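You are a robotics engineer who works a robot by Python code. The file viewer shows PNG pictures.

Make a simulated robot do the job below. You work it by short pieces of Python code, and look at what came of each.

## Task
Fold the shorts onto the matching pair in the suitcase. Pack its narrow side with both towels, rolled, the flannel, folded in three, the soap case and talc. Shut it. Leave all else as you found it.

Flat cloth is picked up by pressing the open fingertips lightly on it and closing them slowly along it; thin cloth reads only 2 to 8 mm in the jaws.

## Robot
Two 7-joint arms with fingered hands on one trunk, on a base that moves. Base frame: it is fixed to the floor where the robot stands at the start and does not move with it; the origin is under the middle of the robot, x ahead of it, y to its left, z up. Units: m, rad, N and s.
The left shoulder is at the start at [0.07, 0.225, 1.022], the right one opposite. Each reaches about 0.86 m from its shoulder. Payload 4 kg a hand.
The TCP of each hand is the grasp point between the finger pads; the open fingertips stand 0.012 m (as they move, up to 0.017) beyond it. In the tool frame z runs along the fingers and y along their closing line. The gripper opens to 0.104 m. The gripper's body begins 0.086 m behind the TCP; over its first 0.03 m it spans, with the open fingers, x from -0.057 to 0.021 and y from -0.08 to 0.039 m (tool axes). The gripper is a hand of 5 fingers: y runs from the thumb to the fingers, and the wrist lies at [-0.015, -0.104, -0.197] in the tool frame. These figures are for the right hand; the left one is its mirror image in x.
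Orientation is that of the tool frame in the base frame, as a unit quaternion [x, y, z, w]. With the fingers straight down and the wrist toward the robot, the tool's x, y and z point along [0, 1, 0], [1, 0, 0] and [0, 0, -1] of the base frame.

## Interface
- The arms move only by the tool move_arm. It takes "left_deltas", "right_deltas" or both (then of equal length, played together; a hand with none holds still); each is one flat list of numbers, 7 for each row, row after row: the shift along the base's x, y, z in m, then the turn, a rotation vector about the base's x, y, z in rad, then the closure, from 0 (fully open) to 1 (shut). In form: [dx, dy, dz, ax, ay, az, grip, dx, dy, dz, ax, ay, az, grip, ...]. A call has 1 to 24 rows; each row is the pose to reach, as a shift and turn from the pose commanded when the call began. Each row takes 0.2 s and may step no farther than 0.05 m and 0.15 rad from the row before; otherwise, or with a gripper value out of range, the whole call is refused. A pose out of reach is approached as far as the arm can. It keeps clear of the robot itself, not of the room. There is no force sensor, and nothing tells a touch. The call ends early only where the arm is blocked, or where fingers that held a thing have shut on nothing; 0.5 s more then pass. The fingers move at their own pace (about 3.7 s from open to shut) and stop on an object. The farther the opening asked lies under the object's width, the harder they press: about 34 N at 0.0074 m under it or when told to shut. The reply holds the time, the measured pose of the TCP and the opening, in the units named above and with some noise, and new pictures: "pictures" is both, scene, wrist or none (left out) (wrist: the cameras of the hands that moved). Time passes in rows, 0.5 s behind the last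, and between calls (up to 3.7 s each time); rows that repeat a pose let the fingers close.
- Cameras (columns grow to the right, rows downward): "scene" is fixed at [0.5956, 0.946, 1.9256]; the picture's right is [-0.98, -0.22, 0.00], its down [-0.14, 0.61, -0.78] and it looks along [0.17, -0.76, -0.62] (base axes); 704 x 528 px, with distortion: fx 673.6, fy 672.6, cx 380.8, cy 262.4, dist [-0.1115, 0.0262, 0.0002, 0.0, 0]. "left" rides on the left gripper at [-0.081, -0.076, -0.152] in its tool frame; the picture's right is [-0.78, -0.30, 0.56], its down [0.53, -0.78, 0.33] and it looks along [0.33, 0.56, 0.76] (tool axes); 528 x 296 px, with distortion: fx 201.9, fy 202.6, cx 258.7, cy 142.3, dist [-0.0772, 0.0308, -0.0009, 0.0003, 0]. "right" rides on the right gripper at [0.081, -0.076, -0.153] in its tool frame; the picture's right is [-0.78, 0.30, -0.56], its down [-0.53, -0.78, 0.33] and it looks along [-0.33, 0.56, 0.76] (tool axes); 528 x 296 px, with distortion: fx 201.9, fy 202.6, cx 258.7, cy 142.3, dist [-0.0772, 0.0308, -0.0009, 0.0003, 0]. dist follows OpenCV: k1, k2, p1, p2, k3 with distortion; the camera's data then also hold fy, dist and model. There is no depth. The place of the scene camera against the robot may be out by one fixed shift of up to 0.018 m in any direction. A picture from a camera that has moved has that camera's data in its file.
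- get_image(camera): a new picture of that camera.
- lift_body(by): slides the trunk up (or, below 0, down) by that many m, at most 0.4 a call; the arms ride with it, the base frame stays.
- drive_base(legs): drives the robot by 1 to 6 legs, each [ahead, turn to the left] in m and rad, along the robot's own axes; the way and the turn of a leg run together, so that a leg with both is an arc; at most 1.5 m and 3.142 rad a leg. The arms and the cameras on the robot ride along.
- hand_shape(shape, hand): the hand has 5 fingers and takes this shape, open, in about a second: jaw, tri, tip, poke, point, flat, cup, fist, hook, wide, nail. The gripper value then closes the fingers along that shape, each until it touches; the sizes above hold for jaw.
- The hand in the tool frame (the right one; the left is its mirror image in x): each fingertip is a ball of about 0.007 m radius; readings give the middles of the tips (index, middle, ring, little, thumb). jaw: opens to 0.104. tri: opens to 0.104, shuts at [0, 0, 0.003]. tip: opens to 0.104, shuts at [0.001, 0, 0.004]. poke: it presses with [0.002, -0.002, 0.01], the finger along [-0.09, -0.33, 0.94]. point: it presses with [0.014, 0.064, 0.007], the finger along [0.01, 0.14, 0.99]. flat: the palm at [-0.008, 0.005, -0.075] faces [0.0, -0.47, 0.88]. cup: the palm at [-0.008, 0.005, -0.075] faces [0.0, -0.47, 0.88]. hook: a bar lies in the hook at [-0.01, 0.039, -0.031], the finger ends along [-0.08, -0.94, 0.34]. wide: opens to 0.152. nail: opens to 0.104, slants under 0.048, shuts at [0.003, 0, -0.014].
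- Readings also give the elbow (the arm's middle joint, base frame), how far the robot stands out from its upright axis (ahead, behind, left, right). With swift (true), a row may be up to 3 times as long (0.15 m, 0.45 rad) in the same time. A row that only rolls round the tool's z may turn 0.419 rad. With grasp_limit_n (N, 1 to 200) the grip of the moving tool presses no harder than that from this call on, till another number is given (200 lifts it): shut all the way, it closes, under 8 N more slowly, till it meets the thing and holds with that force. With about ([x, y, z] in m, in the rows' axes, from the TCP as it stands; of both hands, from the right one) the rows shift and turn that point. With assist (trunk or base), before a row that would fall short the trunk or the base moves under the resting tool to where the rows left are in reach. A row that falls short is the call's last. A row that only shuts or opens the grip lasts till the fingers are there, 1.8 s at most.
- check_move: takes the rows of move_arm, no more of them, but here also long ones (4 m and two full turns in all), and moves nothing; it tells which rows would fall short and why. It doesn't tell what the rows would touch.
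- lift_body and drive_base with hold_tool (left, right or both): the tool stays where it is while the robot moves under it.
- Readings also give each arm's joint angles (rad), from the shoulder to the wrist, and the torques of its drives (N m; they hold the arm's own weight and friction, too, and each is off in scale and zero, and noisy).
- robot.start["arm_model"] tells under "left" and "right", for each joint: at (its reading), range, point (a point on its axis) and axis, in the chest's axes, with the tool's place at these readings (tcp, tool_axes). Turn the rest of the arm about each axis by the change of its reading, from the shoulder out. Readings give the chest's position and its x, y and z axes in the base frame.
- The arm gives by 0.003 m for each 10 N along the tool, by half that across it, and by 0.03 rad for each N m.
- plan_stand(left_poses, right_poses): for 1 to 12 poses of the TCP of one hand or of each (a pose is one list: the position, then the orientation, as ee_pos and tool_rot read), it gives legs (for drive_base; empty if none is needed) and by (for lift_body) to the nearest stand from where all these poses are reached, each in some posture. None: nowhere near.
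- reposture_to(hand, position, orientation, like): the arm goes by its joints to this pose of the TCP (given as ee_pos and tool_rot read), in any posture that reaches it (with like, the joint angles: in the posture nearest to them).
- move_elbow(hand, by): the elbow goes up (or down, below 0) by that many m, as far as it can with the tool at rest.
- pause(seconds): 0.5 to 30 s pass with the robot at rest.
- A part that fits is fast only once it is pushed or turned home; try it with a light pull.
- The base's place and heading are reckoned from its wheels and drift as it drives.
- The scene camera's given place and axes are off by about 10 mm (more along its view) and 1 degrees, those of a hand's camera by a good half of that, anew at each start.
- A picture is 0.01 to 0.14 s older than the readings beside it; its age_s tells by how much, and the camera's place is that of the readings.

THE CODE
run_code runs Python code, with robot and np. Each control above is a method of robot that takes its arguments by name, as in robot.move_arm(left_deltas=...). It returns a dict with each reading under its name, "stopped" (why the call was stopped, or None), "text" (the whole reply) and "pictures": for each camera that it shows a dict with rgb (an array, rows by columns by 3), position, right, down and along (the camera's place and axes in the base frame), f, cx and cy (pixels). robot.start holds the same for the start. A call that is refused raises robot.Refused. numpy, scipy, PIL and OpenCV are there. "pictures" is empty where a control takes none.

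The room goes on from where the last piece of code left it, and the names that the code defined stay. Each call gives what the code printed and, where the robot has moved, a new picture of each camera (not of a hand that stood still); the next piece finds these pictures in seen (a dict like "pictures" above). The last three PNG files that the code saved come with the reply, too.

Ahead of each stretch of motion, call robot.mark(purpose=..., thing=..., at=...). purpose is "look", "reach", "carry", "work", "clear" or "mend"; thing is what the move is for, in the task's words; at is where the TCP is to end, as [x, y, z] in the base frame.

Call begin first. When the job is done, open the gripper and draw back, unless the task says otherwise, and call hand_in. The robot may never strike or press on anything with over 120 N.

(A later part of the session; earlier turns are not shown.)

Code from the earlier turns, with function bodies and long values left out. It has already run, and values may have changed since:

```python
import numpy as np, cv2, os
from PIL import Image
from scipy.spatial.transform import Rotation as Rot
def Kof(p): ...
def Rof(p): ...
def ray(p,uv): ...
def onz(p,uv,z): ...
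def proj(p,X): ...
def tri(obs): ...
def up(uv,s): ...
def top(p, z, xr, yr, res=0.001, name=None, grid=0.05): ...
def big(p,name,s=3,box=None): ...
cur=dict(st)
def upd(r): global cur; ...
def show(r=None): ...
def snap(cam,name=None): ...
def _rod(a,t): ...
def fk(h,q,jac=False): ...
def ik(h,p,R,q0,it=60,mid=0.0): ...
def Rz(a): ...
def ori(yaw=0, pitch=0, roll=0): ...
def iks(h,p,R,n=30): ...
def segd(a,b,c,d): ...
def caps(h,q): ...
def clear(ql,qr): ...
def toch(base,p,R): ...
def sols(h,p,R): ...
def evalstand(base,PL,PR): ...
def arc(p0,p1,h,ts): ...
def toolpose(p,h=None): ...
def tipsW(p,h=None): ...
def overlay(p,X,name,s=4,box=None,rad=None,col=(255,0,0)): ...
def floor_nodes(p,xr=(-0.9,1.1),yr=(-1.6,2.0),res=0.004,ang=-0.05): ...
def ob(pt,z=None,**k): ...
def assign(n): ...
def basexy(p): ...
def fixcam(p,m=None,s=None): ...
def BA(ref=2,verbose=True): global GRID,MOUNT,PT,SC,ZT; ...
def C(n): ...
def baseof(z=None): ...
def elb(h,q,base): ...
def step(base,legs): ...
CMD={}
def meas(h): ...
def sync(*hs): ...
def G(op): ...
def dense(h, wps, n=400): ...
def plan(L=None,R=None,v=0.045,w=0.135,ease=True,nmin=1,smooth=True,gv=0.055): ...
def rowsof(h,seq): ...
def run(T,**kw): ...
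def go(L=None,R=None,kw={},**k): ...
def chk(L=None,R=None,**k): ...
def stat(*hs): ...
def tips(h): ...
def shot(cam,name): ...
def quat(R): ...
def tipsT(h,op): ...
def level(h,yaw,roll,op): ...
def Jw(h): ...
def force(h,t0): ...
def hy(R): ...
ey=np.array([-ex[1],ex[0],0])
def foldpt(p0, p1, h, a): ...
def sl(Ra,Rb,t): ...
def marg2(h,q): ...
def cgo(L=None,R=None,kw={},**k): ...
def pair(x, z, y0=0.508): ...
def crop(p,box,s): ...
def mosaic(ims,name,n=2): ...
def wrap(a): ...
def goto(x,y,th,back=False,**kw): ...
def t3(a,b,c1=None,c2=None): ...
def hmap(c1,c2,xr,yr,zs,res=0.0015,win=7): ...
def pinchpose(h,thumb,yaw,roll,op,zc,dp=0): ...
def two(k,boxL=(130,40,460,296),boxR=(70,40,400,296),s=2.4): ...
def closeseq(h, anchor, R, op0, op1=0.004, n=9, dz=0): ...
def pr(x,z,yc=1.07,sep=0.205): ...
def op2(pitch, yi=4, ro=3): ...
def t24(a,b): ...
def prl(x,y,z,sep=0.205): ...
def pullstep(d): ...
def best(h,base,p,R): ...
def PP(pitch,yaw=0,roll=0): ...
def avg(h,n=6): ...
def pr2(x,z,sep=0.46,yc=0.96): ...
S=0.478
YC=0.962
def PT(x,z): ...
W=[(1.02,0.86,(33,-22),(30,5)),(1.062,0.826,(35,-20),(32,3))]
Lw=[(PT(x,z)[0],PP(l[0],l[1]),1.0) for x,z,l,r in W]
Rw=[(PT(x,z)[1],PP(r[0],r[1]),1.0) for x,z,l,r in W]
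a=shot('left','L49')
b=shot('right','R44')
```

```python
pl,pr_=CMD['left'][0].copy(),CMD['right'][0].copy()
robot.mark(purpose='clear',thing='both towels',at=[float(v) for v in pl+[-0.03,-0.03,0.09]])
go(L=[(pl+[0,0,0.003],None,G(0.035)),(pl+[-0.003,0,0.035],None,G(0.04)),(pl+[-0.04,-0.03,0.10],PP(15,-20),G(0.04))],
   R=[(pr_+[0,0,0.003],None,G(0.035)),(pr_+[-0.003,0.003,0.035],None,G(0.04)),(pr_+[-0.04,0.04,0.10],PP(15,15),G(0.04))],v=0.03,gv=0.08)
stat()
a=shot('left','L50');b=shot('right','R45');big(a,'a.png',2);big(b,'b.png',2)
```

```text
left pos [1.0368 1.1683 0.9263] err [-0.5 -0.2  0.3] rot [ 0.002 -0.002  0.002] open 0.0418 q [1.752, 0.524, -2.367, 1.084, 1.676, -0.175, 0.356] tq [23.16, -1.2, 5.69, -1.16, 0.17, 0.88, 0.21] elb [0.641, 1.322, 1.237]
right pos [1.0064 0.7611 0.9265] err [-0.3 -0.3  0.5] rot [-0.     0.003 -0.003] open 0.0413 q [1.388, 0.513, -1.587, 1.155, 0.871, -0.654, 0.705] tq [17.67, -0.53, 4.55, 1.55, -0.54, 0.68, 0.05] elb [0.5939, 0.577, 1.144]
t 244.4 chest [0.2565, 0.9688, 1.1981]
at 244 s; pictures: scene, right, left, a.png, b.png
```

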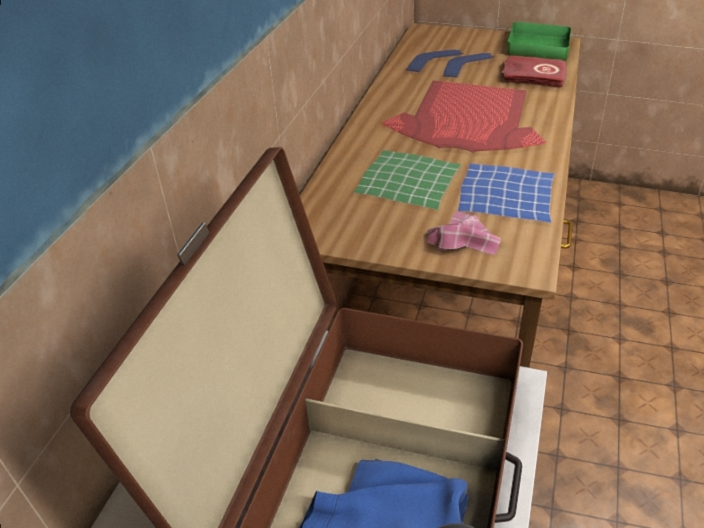

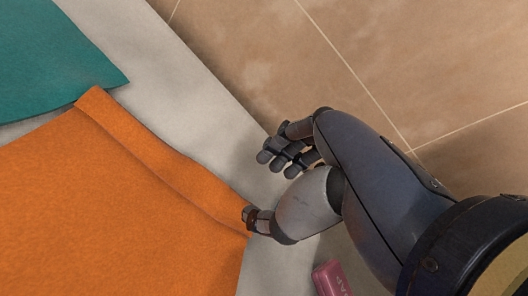

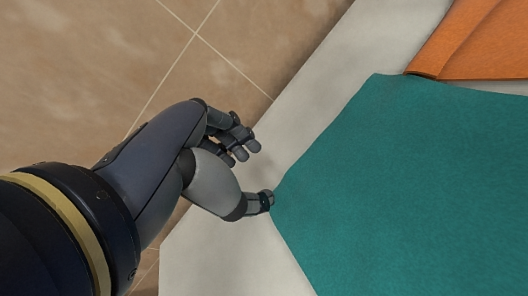

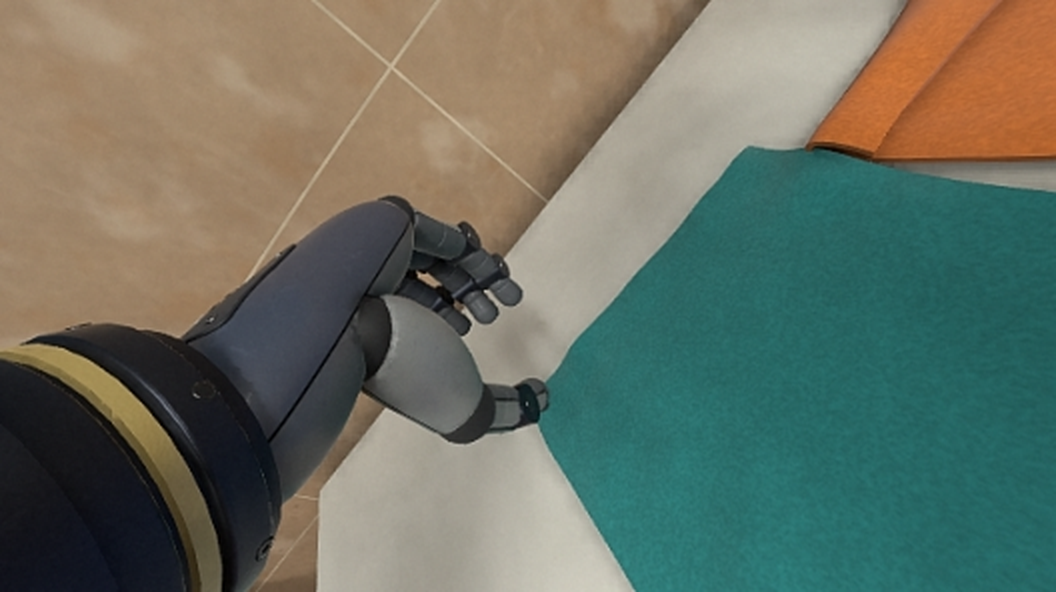

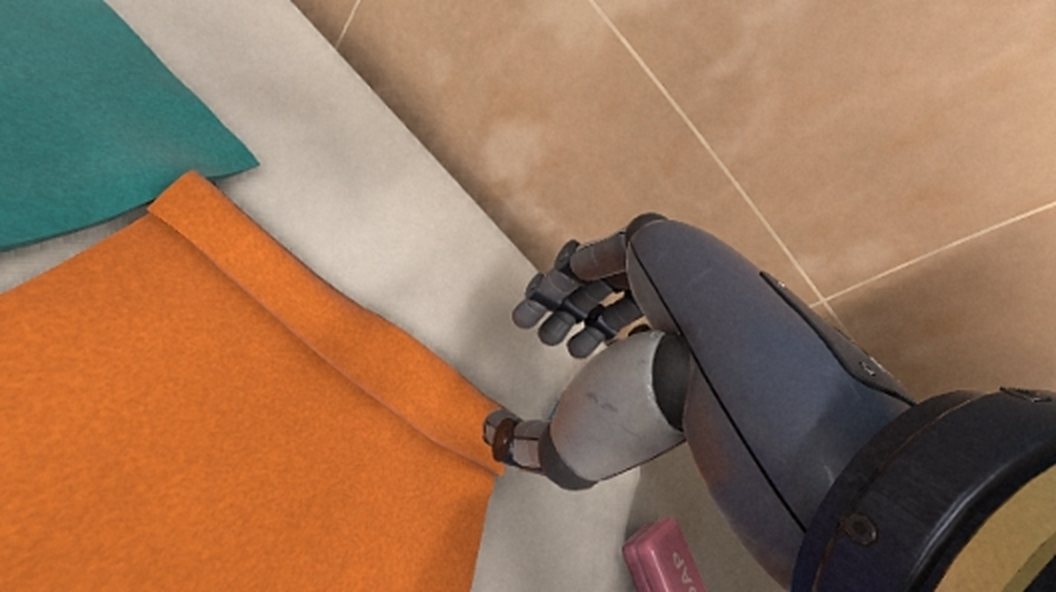

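```python
a=C('L50');b=C('R45')
A=top(a,0.806,(0.8,1.2),(0.85,1.35),0.0008);B=top(b,0.806,(0.8,1.2),(0.6,1.1),0.0008)
mosaic([Image.fromarray(A),Image.fromarray(B)],'m.png') if False else Image.fromarray(np.hstack([A,B])).save('m.png')
print(tri([(a,up((809,146),2)),(b,up((193,170),2))]),tri([(a,up((876,155),2)),(b,up((148,207),2))]),tri([(a,up((749,146),2)),(b,up((259,165),2))]))
big(a,'a.png',10,(365,50,475,110))
```

```text
(array([1.0464, 0.9639, 0.8181]), array([0., 0.])) (array([1.0138, 0.9577, 0.8087]), array([0.0009, 0.0009])) (array([1.0995, 0.9596, 0.8026]), array([0.0007, 0.0007]))
at 244 s; pictures: m.png, a.png
```

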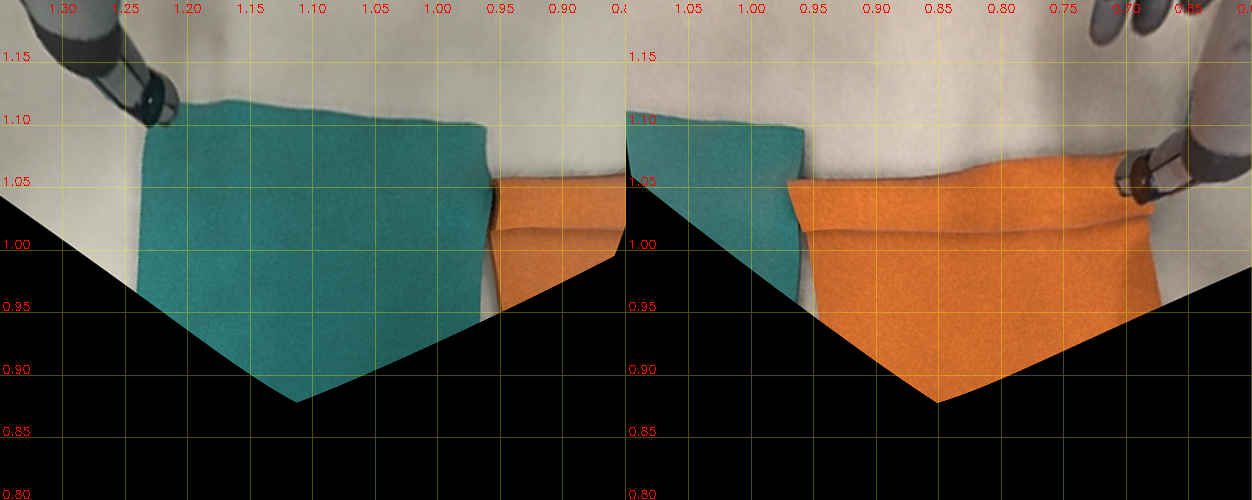

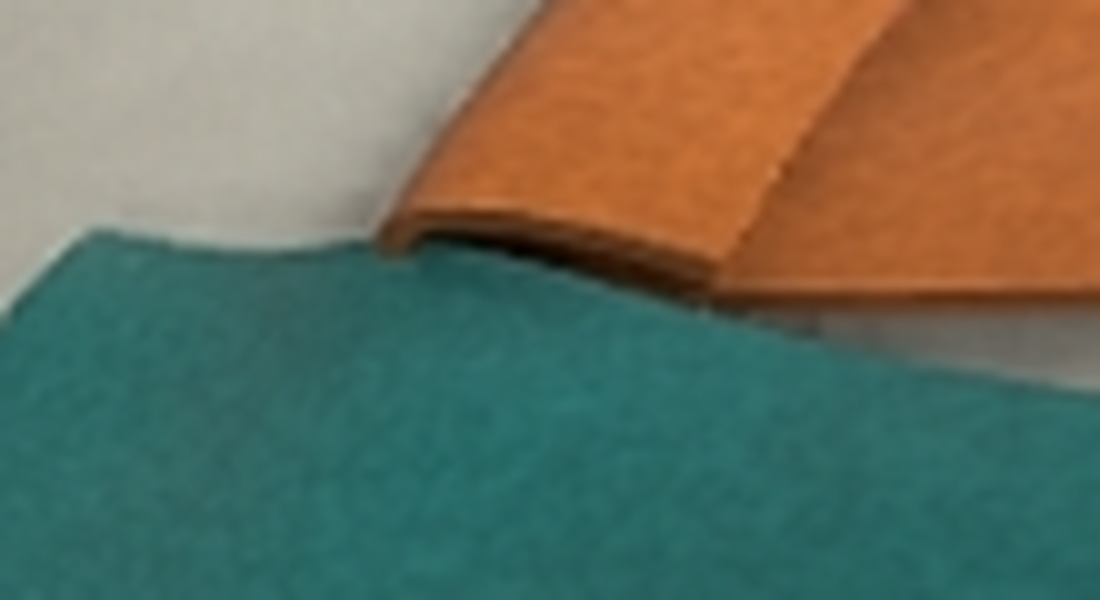

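```python
op=0.03
Rs=PP(30,8)
def thumbat(h,R,op,x,y,zb): return np.array([x,y,zb+0.007])-R@tipsT(h,op)[4]
w=[thumbat('right',Rs,op,*v) for v in[(1.012,0.835,0.83),(1.019,0.84,0.8062),(1.05,0.838,0.8055),(1.085,0.836,0.806),(1.105,0.835,0.815)]]
print(w)
r=chk(R=[(p,Rs,G(op)) for p in w],v=0.02)
```

```text
[array([1.0299, 0.8369, 0.8503]), array([1.0369, 0.8419, 0.8265]), array([1.0679, 0.8399, 0.8258]), array([1.1029, 0.8379, 0.8263]), array([1.1229, 0.8369, 0.8353])]
13 rows: right hand would fall short: row 11, 12, 13 (row 11: the arm is stretched; short by 0.013 m and 0.0 rad; the last pose is in reach with the trunk moved by -0.15 m; with assist the robot looks for a place from which the rows are in reach)
right fingertips at the last pose, as now bent (base frame): [[1.148, 0.845, 0.845], [1.148, 0.828, 0.846], [1.147, 0.811, 0.851], [1.144, 0.797, 0.863], [1.1, 0.834, 0.819]]
at 244 s; pictures: scene
```

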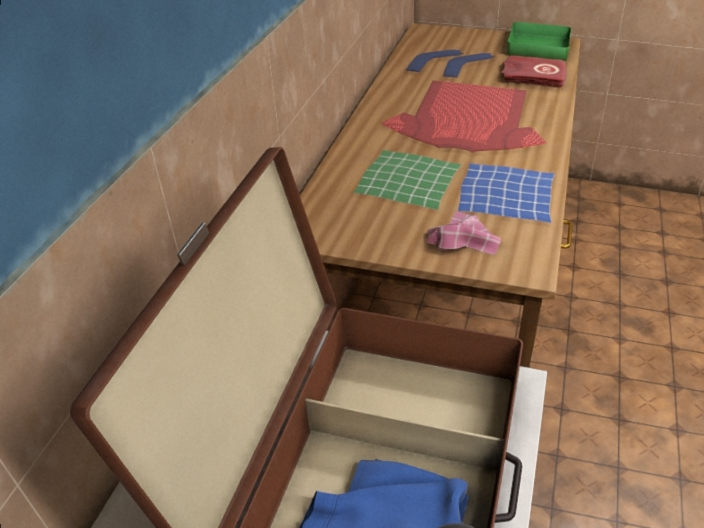

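```python
op=0.012
Rs=PP(33,8)
w=[thumbat('right',Rs,op,*v) for v in[(1.008,0.83,0.835),(1.018,0.835,0.8062),(1.05,0.833,0.8055),(1.082,0.831,0.806),(1.088,0.83,0.825)]]
robot.mark(purpose='work',thing='orange towel',at=[float(v) for v in w[-1]])
ok=cgo(R=[(p,Rs,G(op)) for p in w[:2]],v=0.03,gv=0.08)
ok=ok and cgo(R=[(p,Rs,G(op)) for p in w[2:]]+[(np.array([1.03,0.80,0.92]),PP(20,12),G(0.03))],v=0.018)
stat('right')
a=shot('left','L51');b=shot('right','R46');big(b,'b.png',2)
```

```text
NOT RUN 13 right hand would fall short: row 5 (row 5: joint 4 at its end (1 is at the shoulder); short by 0.015 m and 0.0 rad; another posture of the arm reaches the last pose; with assist the robot looks for a place from which the rows are in reach)
right fingertips at the last pose, as now bent (base frame): [[1.039, 0.807, 0.92], [1.043, 0.791, 0.922], [1.044, 0.774, 0.926], [1.043, 0.76, 0.939], [1.022, 0.798, 0.915]]
right pos [1.0272 0.8358 0.823 ] err [-0.4 -0.4  0.4] rot [ 0.001  0.004 -0.004] open 0.0126 q [1.019, 0.246, -1.395, 0.922, -0.246, -0.578, 1.484] tq [17.02, -1.84, 3.46, 4.05, -0.75, -0.21, -0.06] elb [0.585, 0.66, 1.032]
t 246.2 chest [0.2564, 0.9687, 1.1993]
at 246 s; pictures: scene, right, b.png
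```

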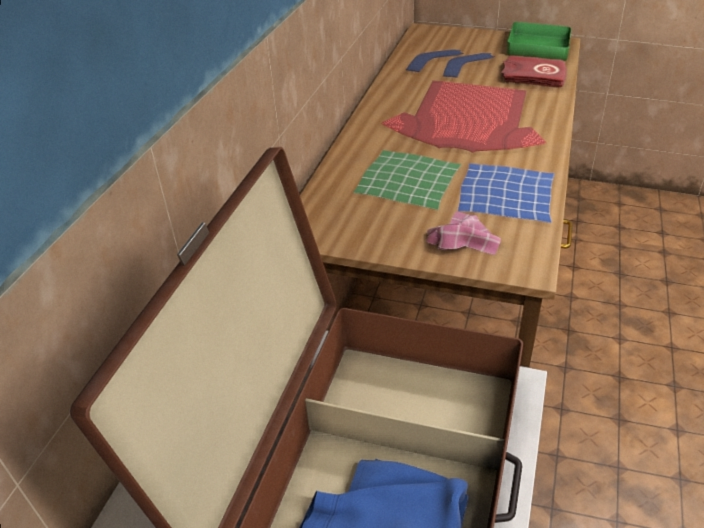

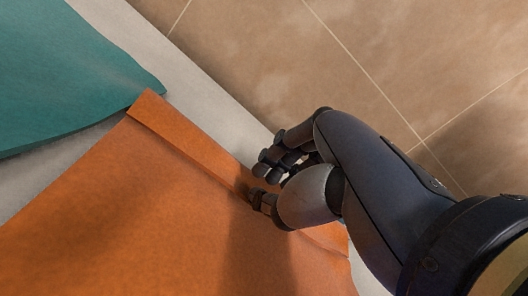

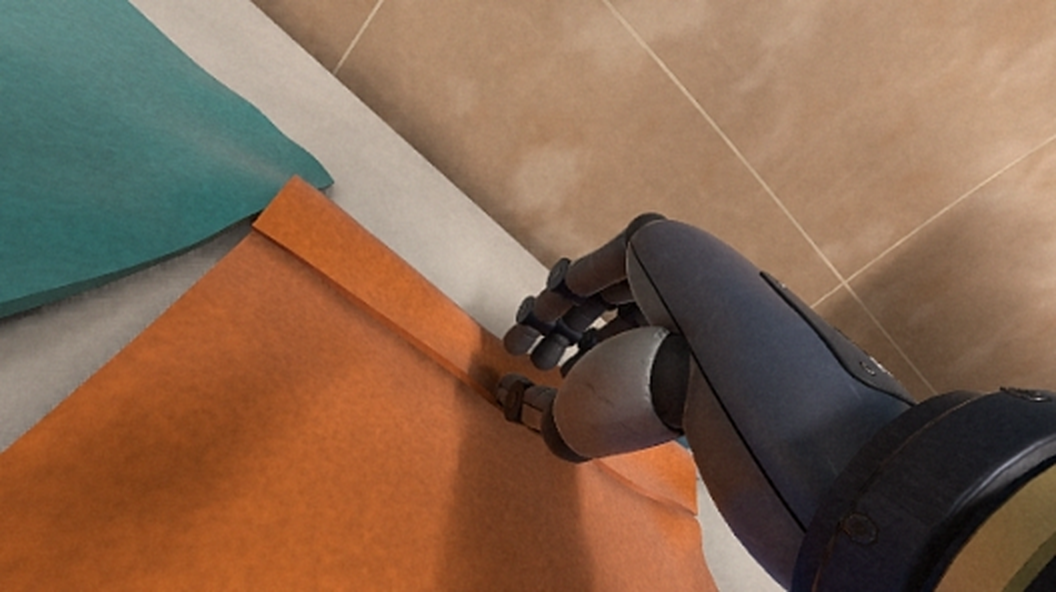

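```python
go(R=[(p,Rs,G(op)) for p in w[2:]]+[(np.array([1.03,0.80,0.92]),PP(20,12),G(0.03))],v=0.018,kw=dict(assist='trunk'))
print(cur['text'][:400]);sync('left');stat()
b=shot('right','R47');big(b,'b.png',2)
```

```text
STOP None {'right': np.float64(0.1146564869512406)} time: 248.5
left_ee_pos: [1.0363, 1.1682, 0.9267]
left_tool_rot: [0.829, 0.543, 0.106, 0.079]
left_opening: 0.0418
left_shape: jaw
left_fingertips: [[-0.0061, 0.027, 0.0039], [0.0106, 0.0272, 0.0041], [0.0284, 0.0272, 0.0001], [0.0419, 0.0303, -0.0118], [0.0004, -0.0278, 0.0035]]
left_joint angles: [1.751, 0.525, -2.367, 1.084, 1.672, -0.175, 0.36]
left_joint torques: [23.28, -2.06, 5.71, -1.14, 0.16, 0.85, 0.23]
left_elbow: [0.641, 1.323, 1.237]
right_ee_pos: [1.0839, 0.8311, 0.8237]
right_tool_rot: [0.654, 0.702, 0.177, 0.22]
right_opening: 0.012
right_shape: jaw
right_fingertips: [[0.0064, 
time: 248.5
left_ee_pos: [1.0363, 1.1682, 0.9267]
left_tool_rot: [0.829, 0.543, 0.106, 0.079]
left_opening: 0.0418
left_shape: jaw
left_fingertips: [[-0.0061, 0.027, 0.0039], [0.0106, 0.0272, 0.0041], [0.0284, 0.0272, 0.0001], [0.0419, 0.0303, -0.0118], [0.0004, -0.0278, 0.0035]]
left_joint angles: [1.751, 0.525, -2.367, 1.084, 1.672, -0.175, 0.36]
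left_joint torques: [23.28, -2.06, 5.71, -1.14, 0
left pos [1.0363 1.1682 0.9267] err [0. 0. 0.] rot [0. 0. 0.] open 0.0418 q [1.751, 0.525, -2.367, 1.084, 1.672, -0.175, 0.36] tq [23.28, -2.06, 5.71, -1.14, 0.16, 0.85, 0.23] elb [0.641, 1.323, 1.237]
right pos [1.0839 0.8311 0.8237] err [0. 0. 0.] rot [0. 0. 0.] open 0.012 q [1.1, -0.096, -1.126, 0.188, -0.62, -0.188, 1.611] tq [17.61, -3.6, 0.84, 4.34, -0.07, -0.14, -0.01] elb [0.609, 0.77, 1.058]
t 248.5 chest [0.2559, 0.9687, 1.1985]
at 249 s; pictures: scene, right, b.png
```

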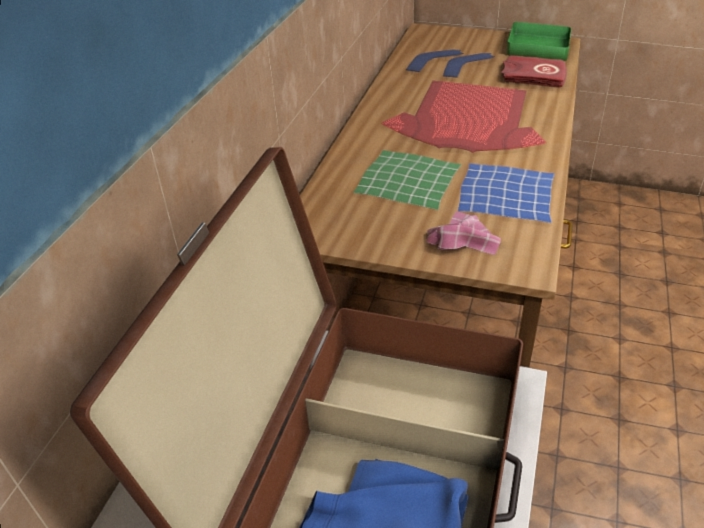

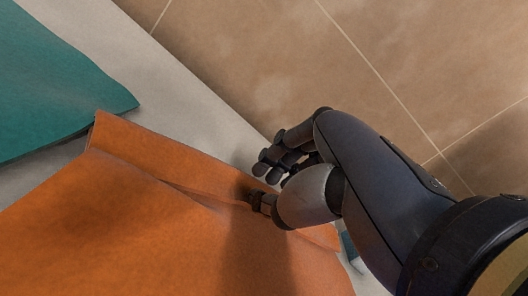

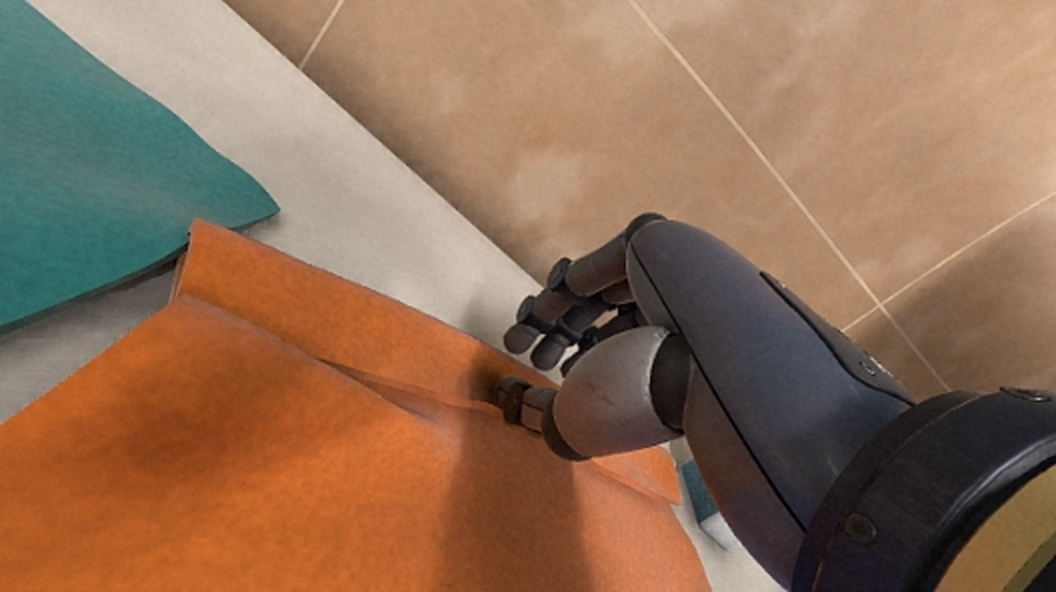

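```python
robot.mark(purpose='clear',thing='orange towel',at=[0.98,0.80,0.93])
cgo(R=[(np.array([1.078,0.83,0.845]),Rs,G(op)),(np.array([0.98,0.79,0.93]),PP(12,12),G(0.035))],v=0.035)
stat('right')
b=shot('right','R48');big(b,'b.png',2)
top(b,0.806,(0.8,1.2),(0.58,1.08),0.0008,'a.png')
```

```text
right pos [0.9796 0.7905 0.9287] err [-0.4  0.5 -1.3] rot [-0.001  0.001  0.006] open 0.0347 q [1.236, 0.494, -1.309, 1.279, 0.71, -0.892, 0.71] tq [17.42, -0.07, 4.84, 3.44, -0.47, 0.81, -0.07] elb [0.586, 0.582, 1.105]
t 250.8 chest [0.2566, 0.969, 1.199]
at 251 s; pictures: scene, right, b.png, a.png
```

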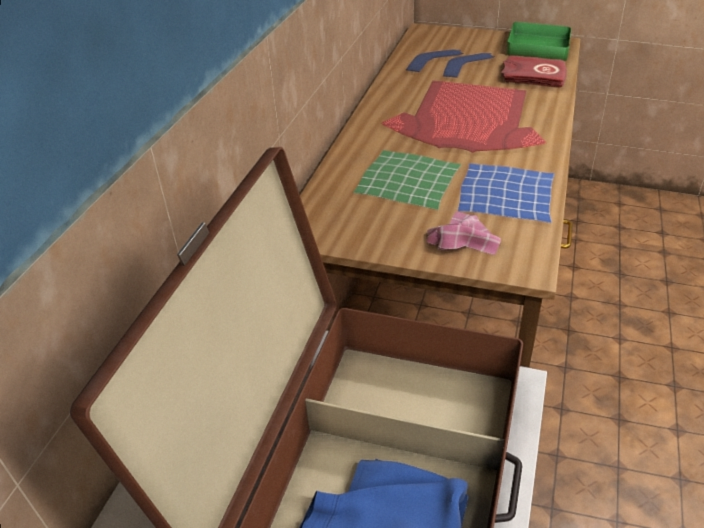

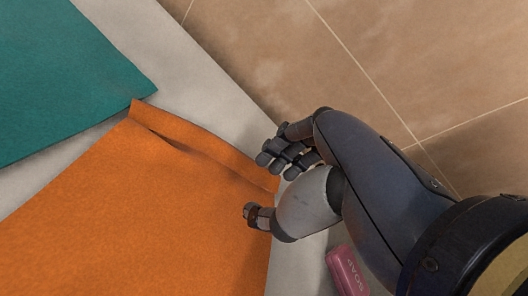

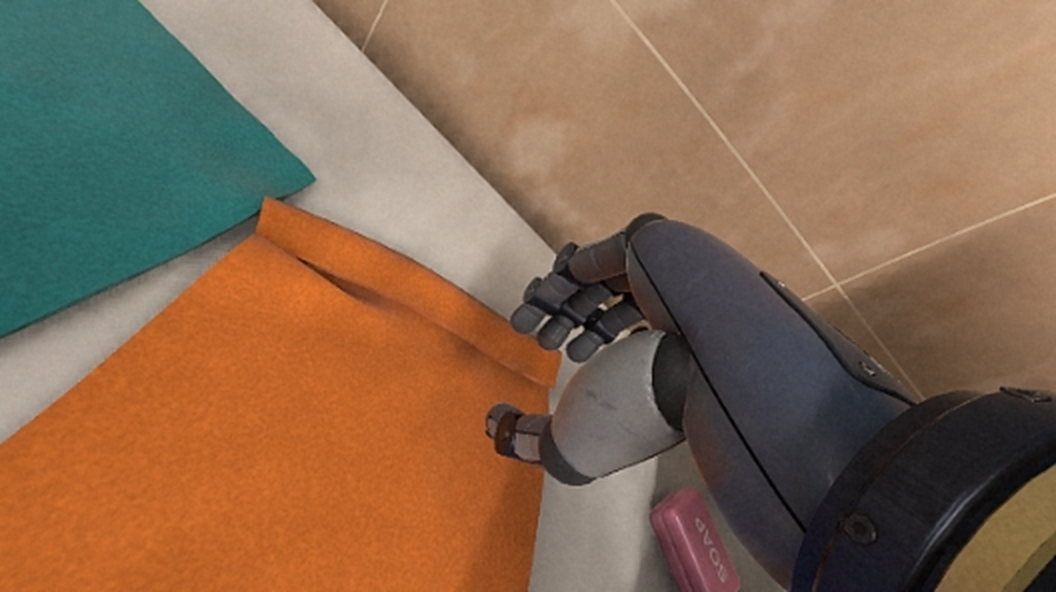

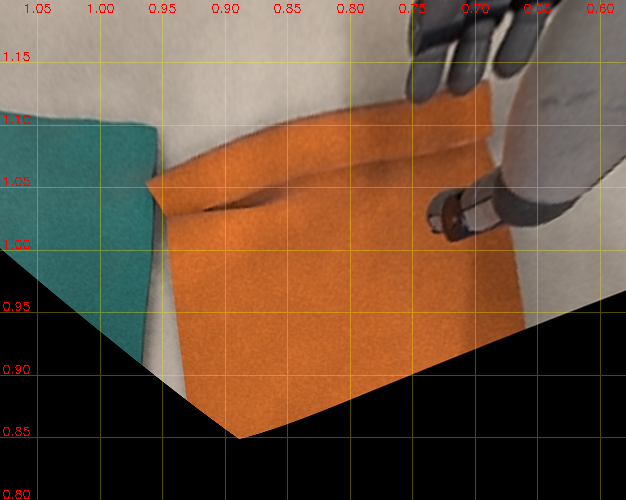

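```python
def pairp(c,z,pitch,sep=0.185,yaw=0):
    c=np.array([c[0],c[1],z]);Q=Rz(np.radians(yaw));RL,RR=op2(pitch)
    return (c+Q@ey*sep/2,Q@RL),(c-Q@ey*sep/2,Q@RR)
import time
for base in[(0.2565,0.969,-0.065,1.3),(0.16,0.975,-0.065,1.2),(0.16,0.975,-0.065,1.3),(0.2,0.972,-0.065,1.3),(0.16,0.975,-0.3,1.25),(0.16,0.975,0.2,1.25),(0.18,0.86,-0.065,1.25),(0.18,1.14,-0.065,1.25)]:
    out=[]
    for yc in(0.835,1.125):
        for x,pt in[(0.60,10),(0.68,-45),(0.70,25),(0.80,-45)]:
            (pl,Rl),(pr_,Rr)=pairp((x,yc),0.82,pt)
            out.append((best('left',base,pl,Rl),best('right',base,pr_,Rr)))
    print(base,out[:4],'|',out[4:])
print(cur['trunk travel left (down, up)'])
```

```text
(0.2565, 0.969, -0.065, 1.3) [(0.55, 0.36), (0.52, 0.68), (0.67, 0.6), (-0.12, 0.45)] | [(0.36, 0.46), (0.66, 0.33), (0.6, 0.45), (0.55, -1.0)]
(0.16, 0.975, -0.065, 1.2) [(0.51, 0.28), (0.42, 0.74), (0.66, 0.55), (-1.0, -1.0)] | [(0.27, 0.43), (0.72, 0.23), (0.53, 0.45), (-1.0, -1.0)]
(0.16, 0.975, -0.065, 1.3) [(0.66, 0.55), (0.27, 0.63), (0.6, 0.84), (-1.0, -1.0)] | [(0.54, 0.47), (0.72, -0.0), (0.82, 0.39), (-1.0, -1.0)]
(0.2, 0.972, -0.065, 1.3) [(0.65, 0.46), (0.41, 0.73), (0.63, 0.73), (-1.0, -1.0)] | [(0.46, 0.48), (0.71, 0.21), (0.72, 0.42), (-1.0, -1.0)]
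(0.16, 0.975, -0.3, 1.25) [(0.48, 0.56), (0.77, 0.36), (0.71, 0.86), (-1.0, -1.0)] | [(0.31, 0.28), (0.67, -1.0), (0.56, 0.2), (0.27, -1.0)]
(0.16, 0.975, 0.2, 1.25) [(0.44, 0.28), (-1.0, 0.71), (0.37, 0.54), (-1.0, 0.24)] | [(0.55, 0.46), (0.43, 0.63), (0.85, 0.61), (-1.0, -1.0)]
(0.18, 0.86, -0.065, 1.25) [(0.39, 0.4), (0.73, 0.69), (0.65, 0.67), (-1.0, -1.0)] | [(0.49, 0.14), (0.74, -1.0), (0.75, 0.09), (-1.0, -1.0)]
(0.18, 1.14, -0.065, 1.25) [(0.18, 0.55), (-1.0, 0.66), (0.16, 0.8), (-1.0, -1.0)] | [(0.38, 0.41), (0.75, 0.67), (0.64, 0.68), (-1.0, -1.0)]
[-0.694, 0.246]
at 251 s; pictures: none, as the robot has not moved
```

```python
robot.mark(purpose='reach',thing='orange towel',at=[0.62,0.70,0.95])
upd(robot.lift_body(by=0.10));sync()
(pl,Rl),(pr_,Rr)=pairp((0.615,0.80),0.97,0,sep=0.21,yaw=10)
cgo(L=[(pl,Rl,G(0.026))],R=[(pr_,Rr,G(0.026))])
stat()
a=shot('left','L52');b=shot('right','R49');big(a,'a.png',2);big(b,'b.png',2)
A=top(a,0.804,(0.5,1.15),(0.55,1.35),0.0012);B=top(b,0.804,(0.5,1.15),(0.55,1.35),0.0012);Image.fromarray(np.hstack([A,B])).save('m.png')
```

```text
left pos [0.6026 0.9041 0.9713] err [-0.8 -0.3  1.3] rot [-0.001  0.004 -0.005] open 0.0262 q [1.356, 0.106, -1.895, 2.176, 0.66, -1.782, 2.238] tq [13.63, -2.06, 5.84, 2.13, -0.49, -0.21, 0.1] elb [0.662, 1.184, 1.222]
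right pos [0.6255 0.696  0.9714] err [-1.1  0.4  1.4] rot [ 0.001  0.001 -0.004] open 0.0275 q [0.855, 1.41, -1.381, 2.41, 0.55, -0.887, 1.087] tq [6.27, 7.05, 3.98, 3.74, -0.51, 0.38, -0.07] elb [0.348, 0.414, 1.254]
t 255.7 chest [0.2566, 0.9688, 1.2987]
at 256 s; pictures: scene, right, left, a.png, b.png, m.png
```

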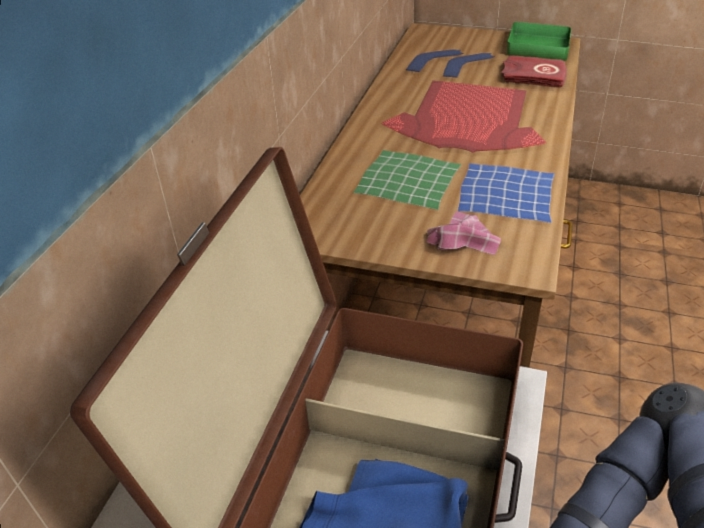

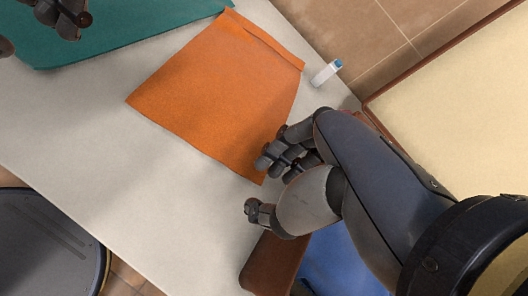

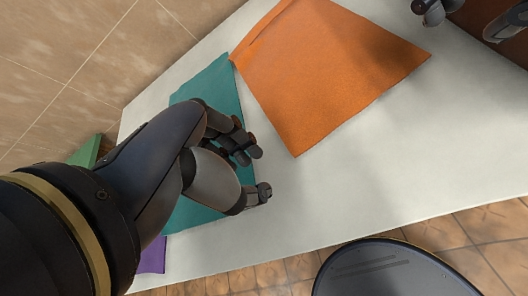

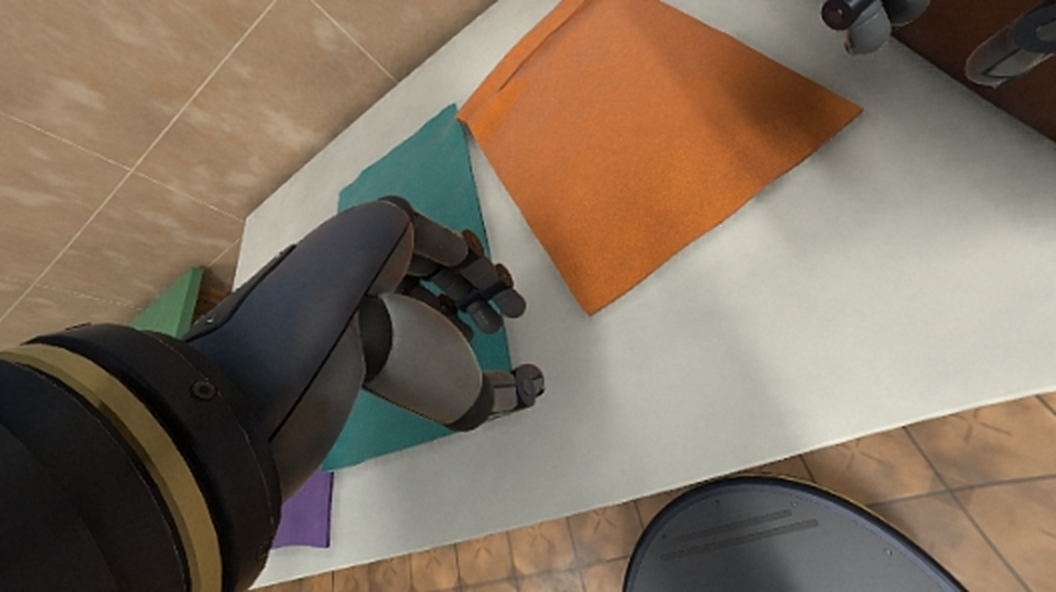

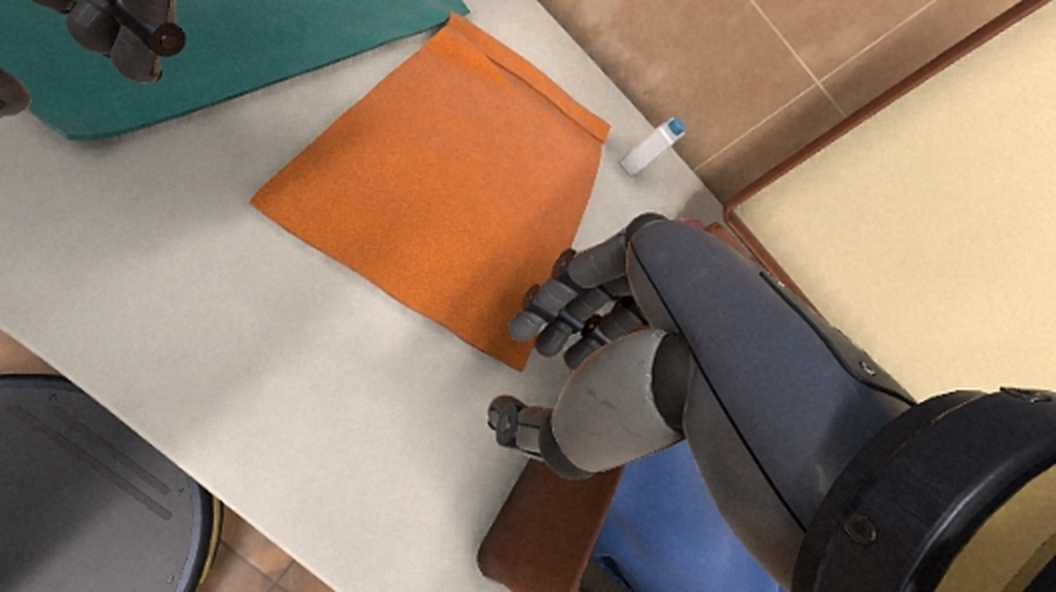

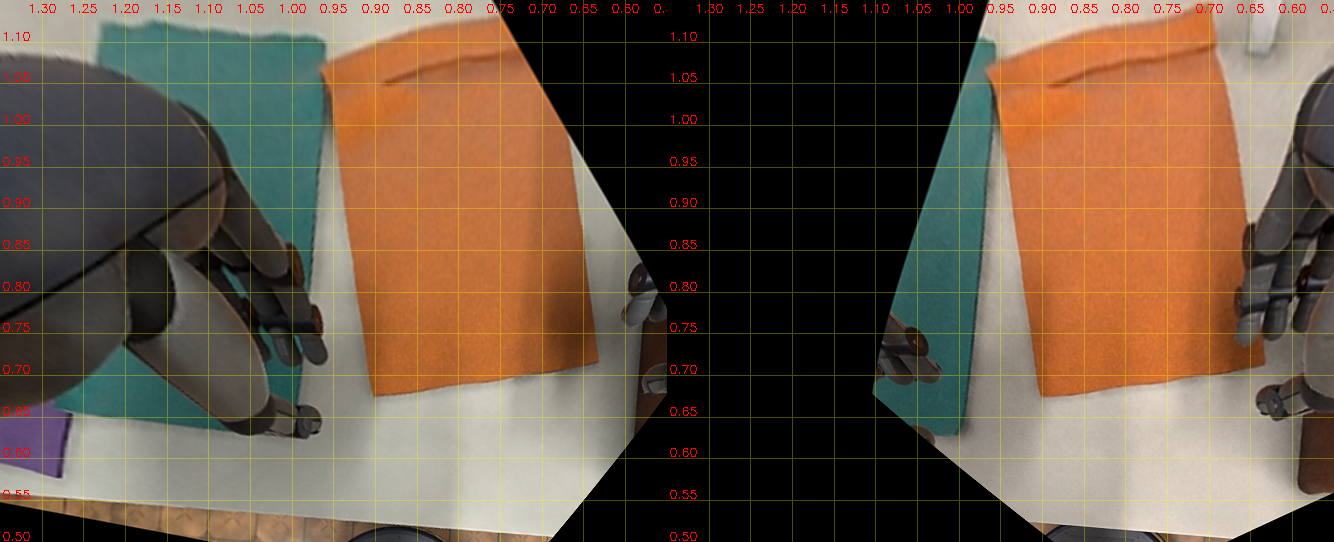

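```python
a=C('L52');b=C('R49')
c1=tri([(a,up((591,316),2)),(b,up((250,203),2))]);c2=tri([(a,up((863,110),2)),(b,up((522,372),2))]);print(c1,c2)
c1=(onz(a,up((591,316),2),0.802)+onz(b,up((250,203),2),0.802))/2;c2=(onz(a,up((863,110),2),0.802)+onz(b,up((522,372),2),0.802))/2;print(c1,c2)
def frame(cl,cr):
    d=cl-cr;return (cl+cr)[:2]/2,np.degrees(np.arctan2(-d[0],d[1]))
def tf(h,fr,T,F,sep=0.185,yi=4,ro=3,lat=None):
    # pose of a hand from thumb T=(s,z) and finger F=(s,z) ball centres in a towel frame
    c,phi=fr;s=1 if h=='left' else -1;Q=Rz(np.radians(phi))
    d=np.hypot(F[0]-T[0],F[1]-T[1]);op=max(d-0.0144,0.0);pt=np.degrees(np.arctan2(F[1]-T[1],F[0]-T[0])+0.0013/d)
    R=Q@Rot.from_euler('y',-pt,degrees=True).as_matrix()@ori(-s*yi,0,-s*ro)
    t=np.r_[c,0]+Q@np.array([T[0],s*sep/2 if lat is None else lat,T[1]])
    return t-R@tipsT(h,op)[4],R,G(op)
def tp(h,fr,s_,z,pt,g,sep=0.185,yi=4,ro=3,lat=None):
    c,phi=fr;s=1 if h=='left' else -1;Q=Rz(np.radians(phi))
    R=Q@Rot.from_euler('y',-pt,degrees=True).as_matrix()@ori(-s*yi,0,-s*ro)
    return np.r_[c,0]+Q@np.array([s_,s*sep/2 if lat is None else lat,z]),R,g
def both(f,fr,W,**k): return dict(L=[f('left',fr,*w,**k) for w in W],R=[f('right',fr,*w,**k) for w in W])
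FO=frame(c1,c2);print(FO)
W=[((0.008,0.84),(0.049,0.84)),((0.008,0.816),(0.049,0.816))]
K=both(tf,FO,W)
robot.mark(purpose='reach',thing='orange towel',at=[float(v) for v in K['R'][-1][0]])
cgo(**K)
stat();print(tips('left'),tips('right'))
two(53)
```

```text
(array([0.6748, 0.9007, 0.803 ]), array([0.0001, 0.0001])) (array([0.7159, 0.6314, 0.8014]), array([0.0012, 0.0012]))
[0.6752 0.9011 0.802 ] [0.7156 0.6316 0.802 ]
(array([0.6954, 0.7663]), np.float64(8.526631178328554))
left pos [0.7093 0.8606 0.8209] err [-0.6 -0.2  1.6] rot [ 0.001  0.005 -0.006] open 0.0269 q [1.161, -0.005, -2.044, 1.51, 0.469, -1.347, 2.103] tq [15.98, -2.55, 6.11, 2.38, -0.58, -0.22, 0.24] elb [0.638, 1.15, 1.158]
right pos [0.7363 0.6806 0.8207] err [-0.7  0.2  1.4] rot [0.001 0.005 0.   ] open 0.0275 q [0.745, 1.028, -1.421, 1.74, 0.468, -0.555, 0.944] tq [9.36, 7.84, 4.6, 4.67, -0.44, 0.4, 0.05] elb [0.423, 0.46, 1.162]
t 257.4 chest [0.2563, 0.9687, 1.298]
[[0.7294 0.856  0.8183]
 [0.7291 0.873  0.8168]
 [0.7281 0.8896 0.8202]
 [0.7295 0.9054 0.8313]
 [0.6882 0.858  0.8174]] [[0.7551 0.6915 0.8173]
 [0.7593 0.6747 0.8167]
 [0.7627 0.6583 0.8202]
 [0.7684 0.6427 0.8313]
 [0.7147 0.6759 0.8176]]
at 257 s; pictures: scene, right, left, m.png
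```

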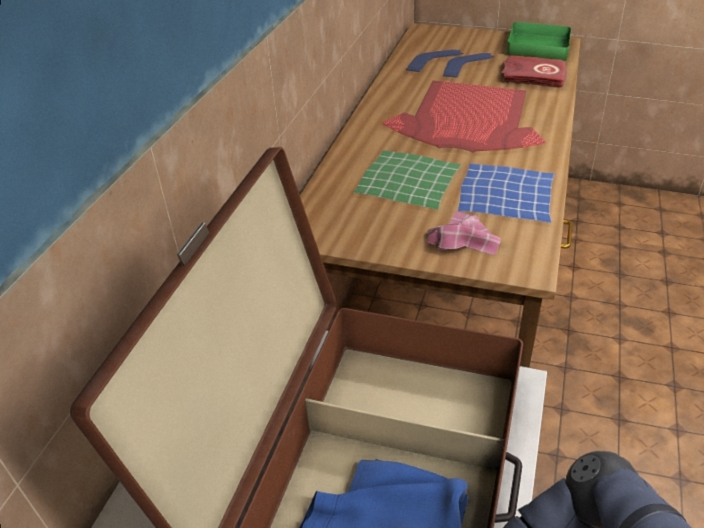

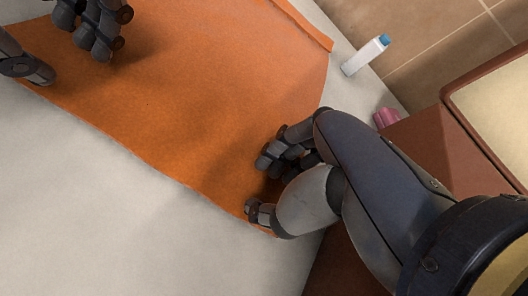

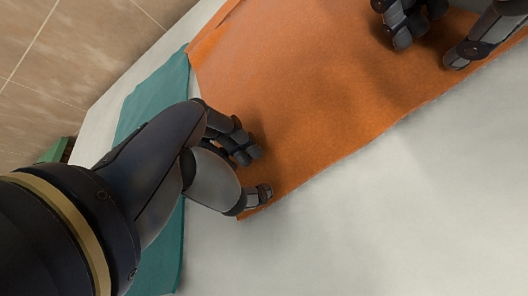

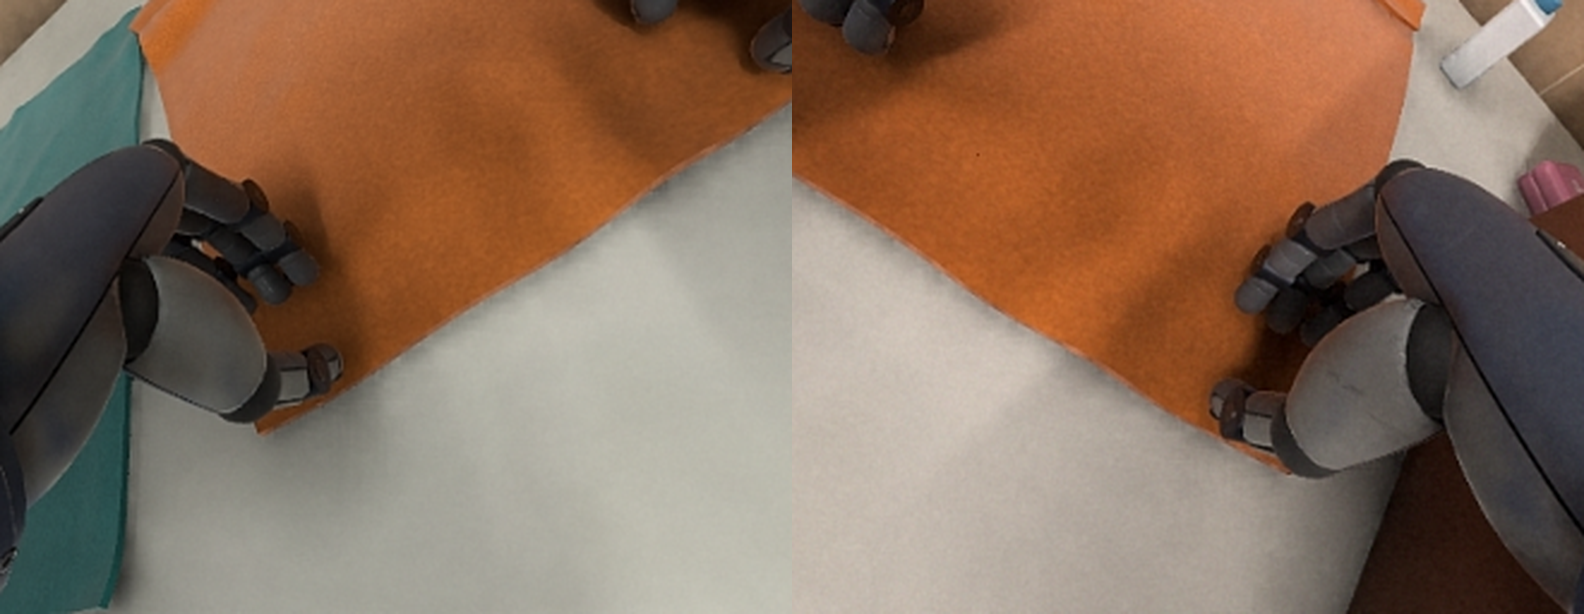

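```python
robot.mark(purpose='work',thing='orange towel',at=[0.66,0.725,0.83])
go(**both(tf,FO,[((0.008,0.8078),(0.049,0.8078))]),v=0.012)
stat()
go(L=[(None,None,1.0)],R=[(None,None,1.0)],gv=0.04,kw=dict(grasp_limit_n=14))
print(cur['left_opening'],cur['right_opening'])
FO2=(np.array([0.646,0.816]),-1.0)
K1=both(tp,FO,[(0.028,0.826,0,1.0)]);K2=both(tp,FO2,[(0.028,0.828,0,1.0)])
cgo(L=K1['L']+K2['L'],R=K1['R']+K2['R'],v=0.018)
stat()
a=shot('left','L54');b=shot('right','R54');big(a,'a.png',2);big(b,'b.png',2)
```

```text
left pos [0.709  0.8605 0.8149] err [-0.9 -0.3  3.8] rot [-0.001  0.004 -0.006] open 0.0272 q [1.147, -0.009, -2.047, 1.489, 0.457, -1.337, 2.103] tq [13.38, -2.43, 4.61, 1.97, 0.08, -0.06, 0.14] elb [0.636, 1.149, 1.154]
right pos [0.7365 0.6805 0.8148] err [-0.5  0.1  3.7] rot [-0.001  0.002 -0.002] open 0.0275 q [0.735, 1.016, -1.417, 1.721, 0.454, -0.545, 0.948] tq [8.48, 7.03, 3.55, 3.69, -0.22, 0.17, -0.04] elb [0.424, 0.462, 1.159]
t 258.1 chest [0.2552, 0.9691, 1.2982]
0.0115 0.0102
left pos [0.6748 0.9076 0.829 ] err [-0.8 -0.4  1. ] rot [-0.004  0.001 -0.001] open 0.0078 q [1.117, 0.211, -2.005, 1.775, 0.323, -1.339, 1.981] tq [14.37, -2.1, 5.84, 2.57, -0.36, -0.13, 0.22] elb [0.633, 1.221, 1.149]
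right pos [0.6723 0.7228 0.8292] err [-0.1 -0.2  1.2] rot [ 0.001 -0.001 -0.   ] open 0.0096 q [0.593, 1.03, -1.367, 2.002, 0.182, -0.871, 1.302] tq [7.78, 7.67, 3.49, 5.15, -0.59, 0.24, -0.1] elb [0.401, 0.461, 1.147]
t 262.4 chest [0.2565, 0.9685, 1.2995]
at 262 s; pictures: scene, right, left, a.png, b.png
```

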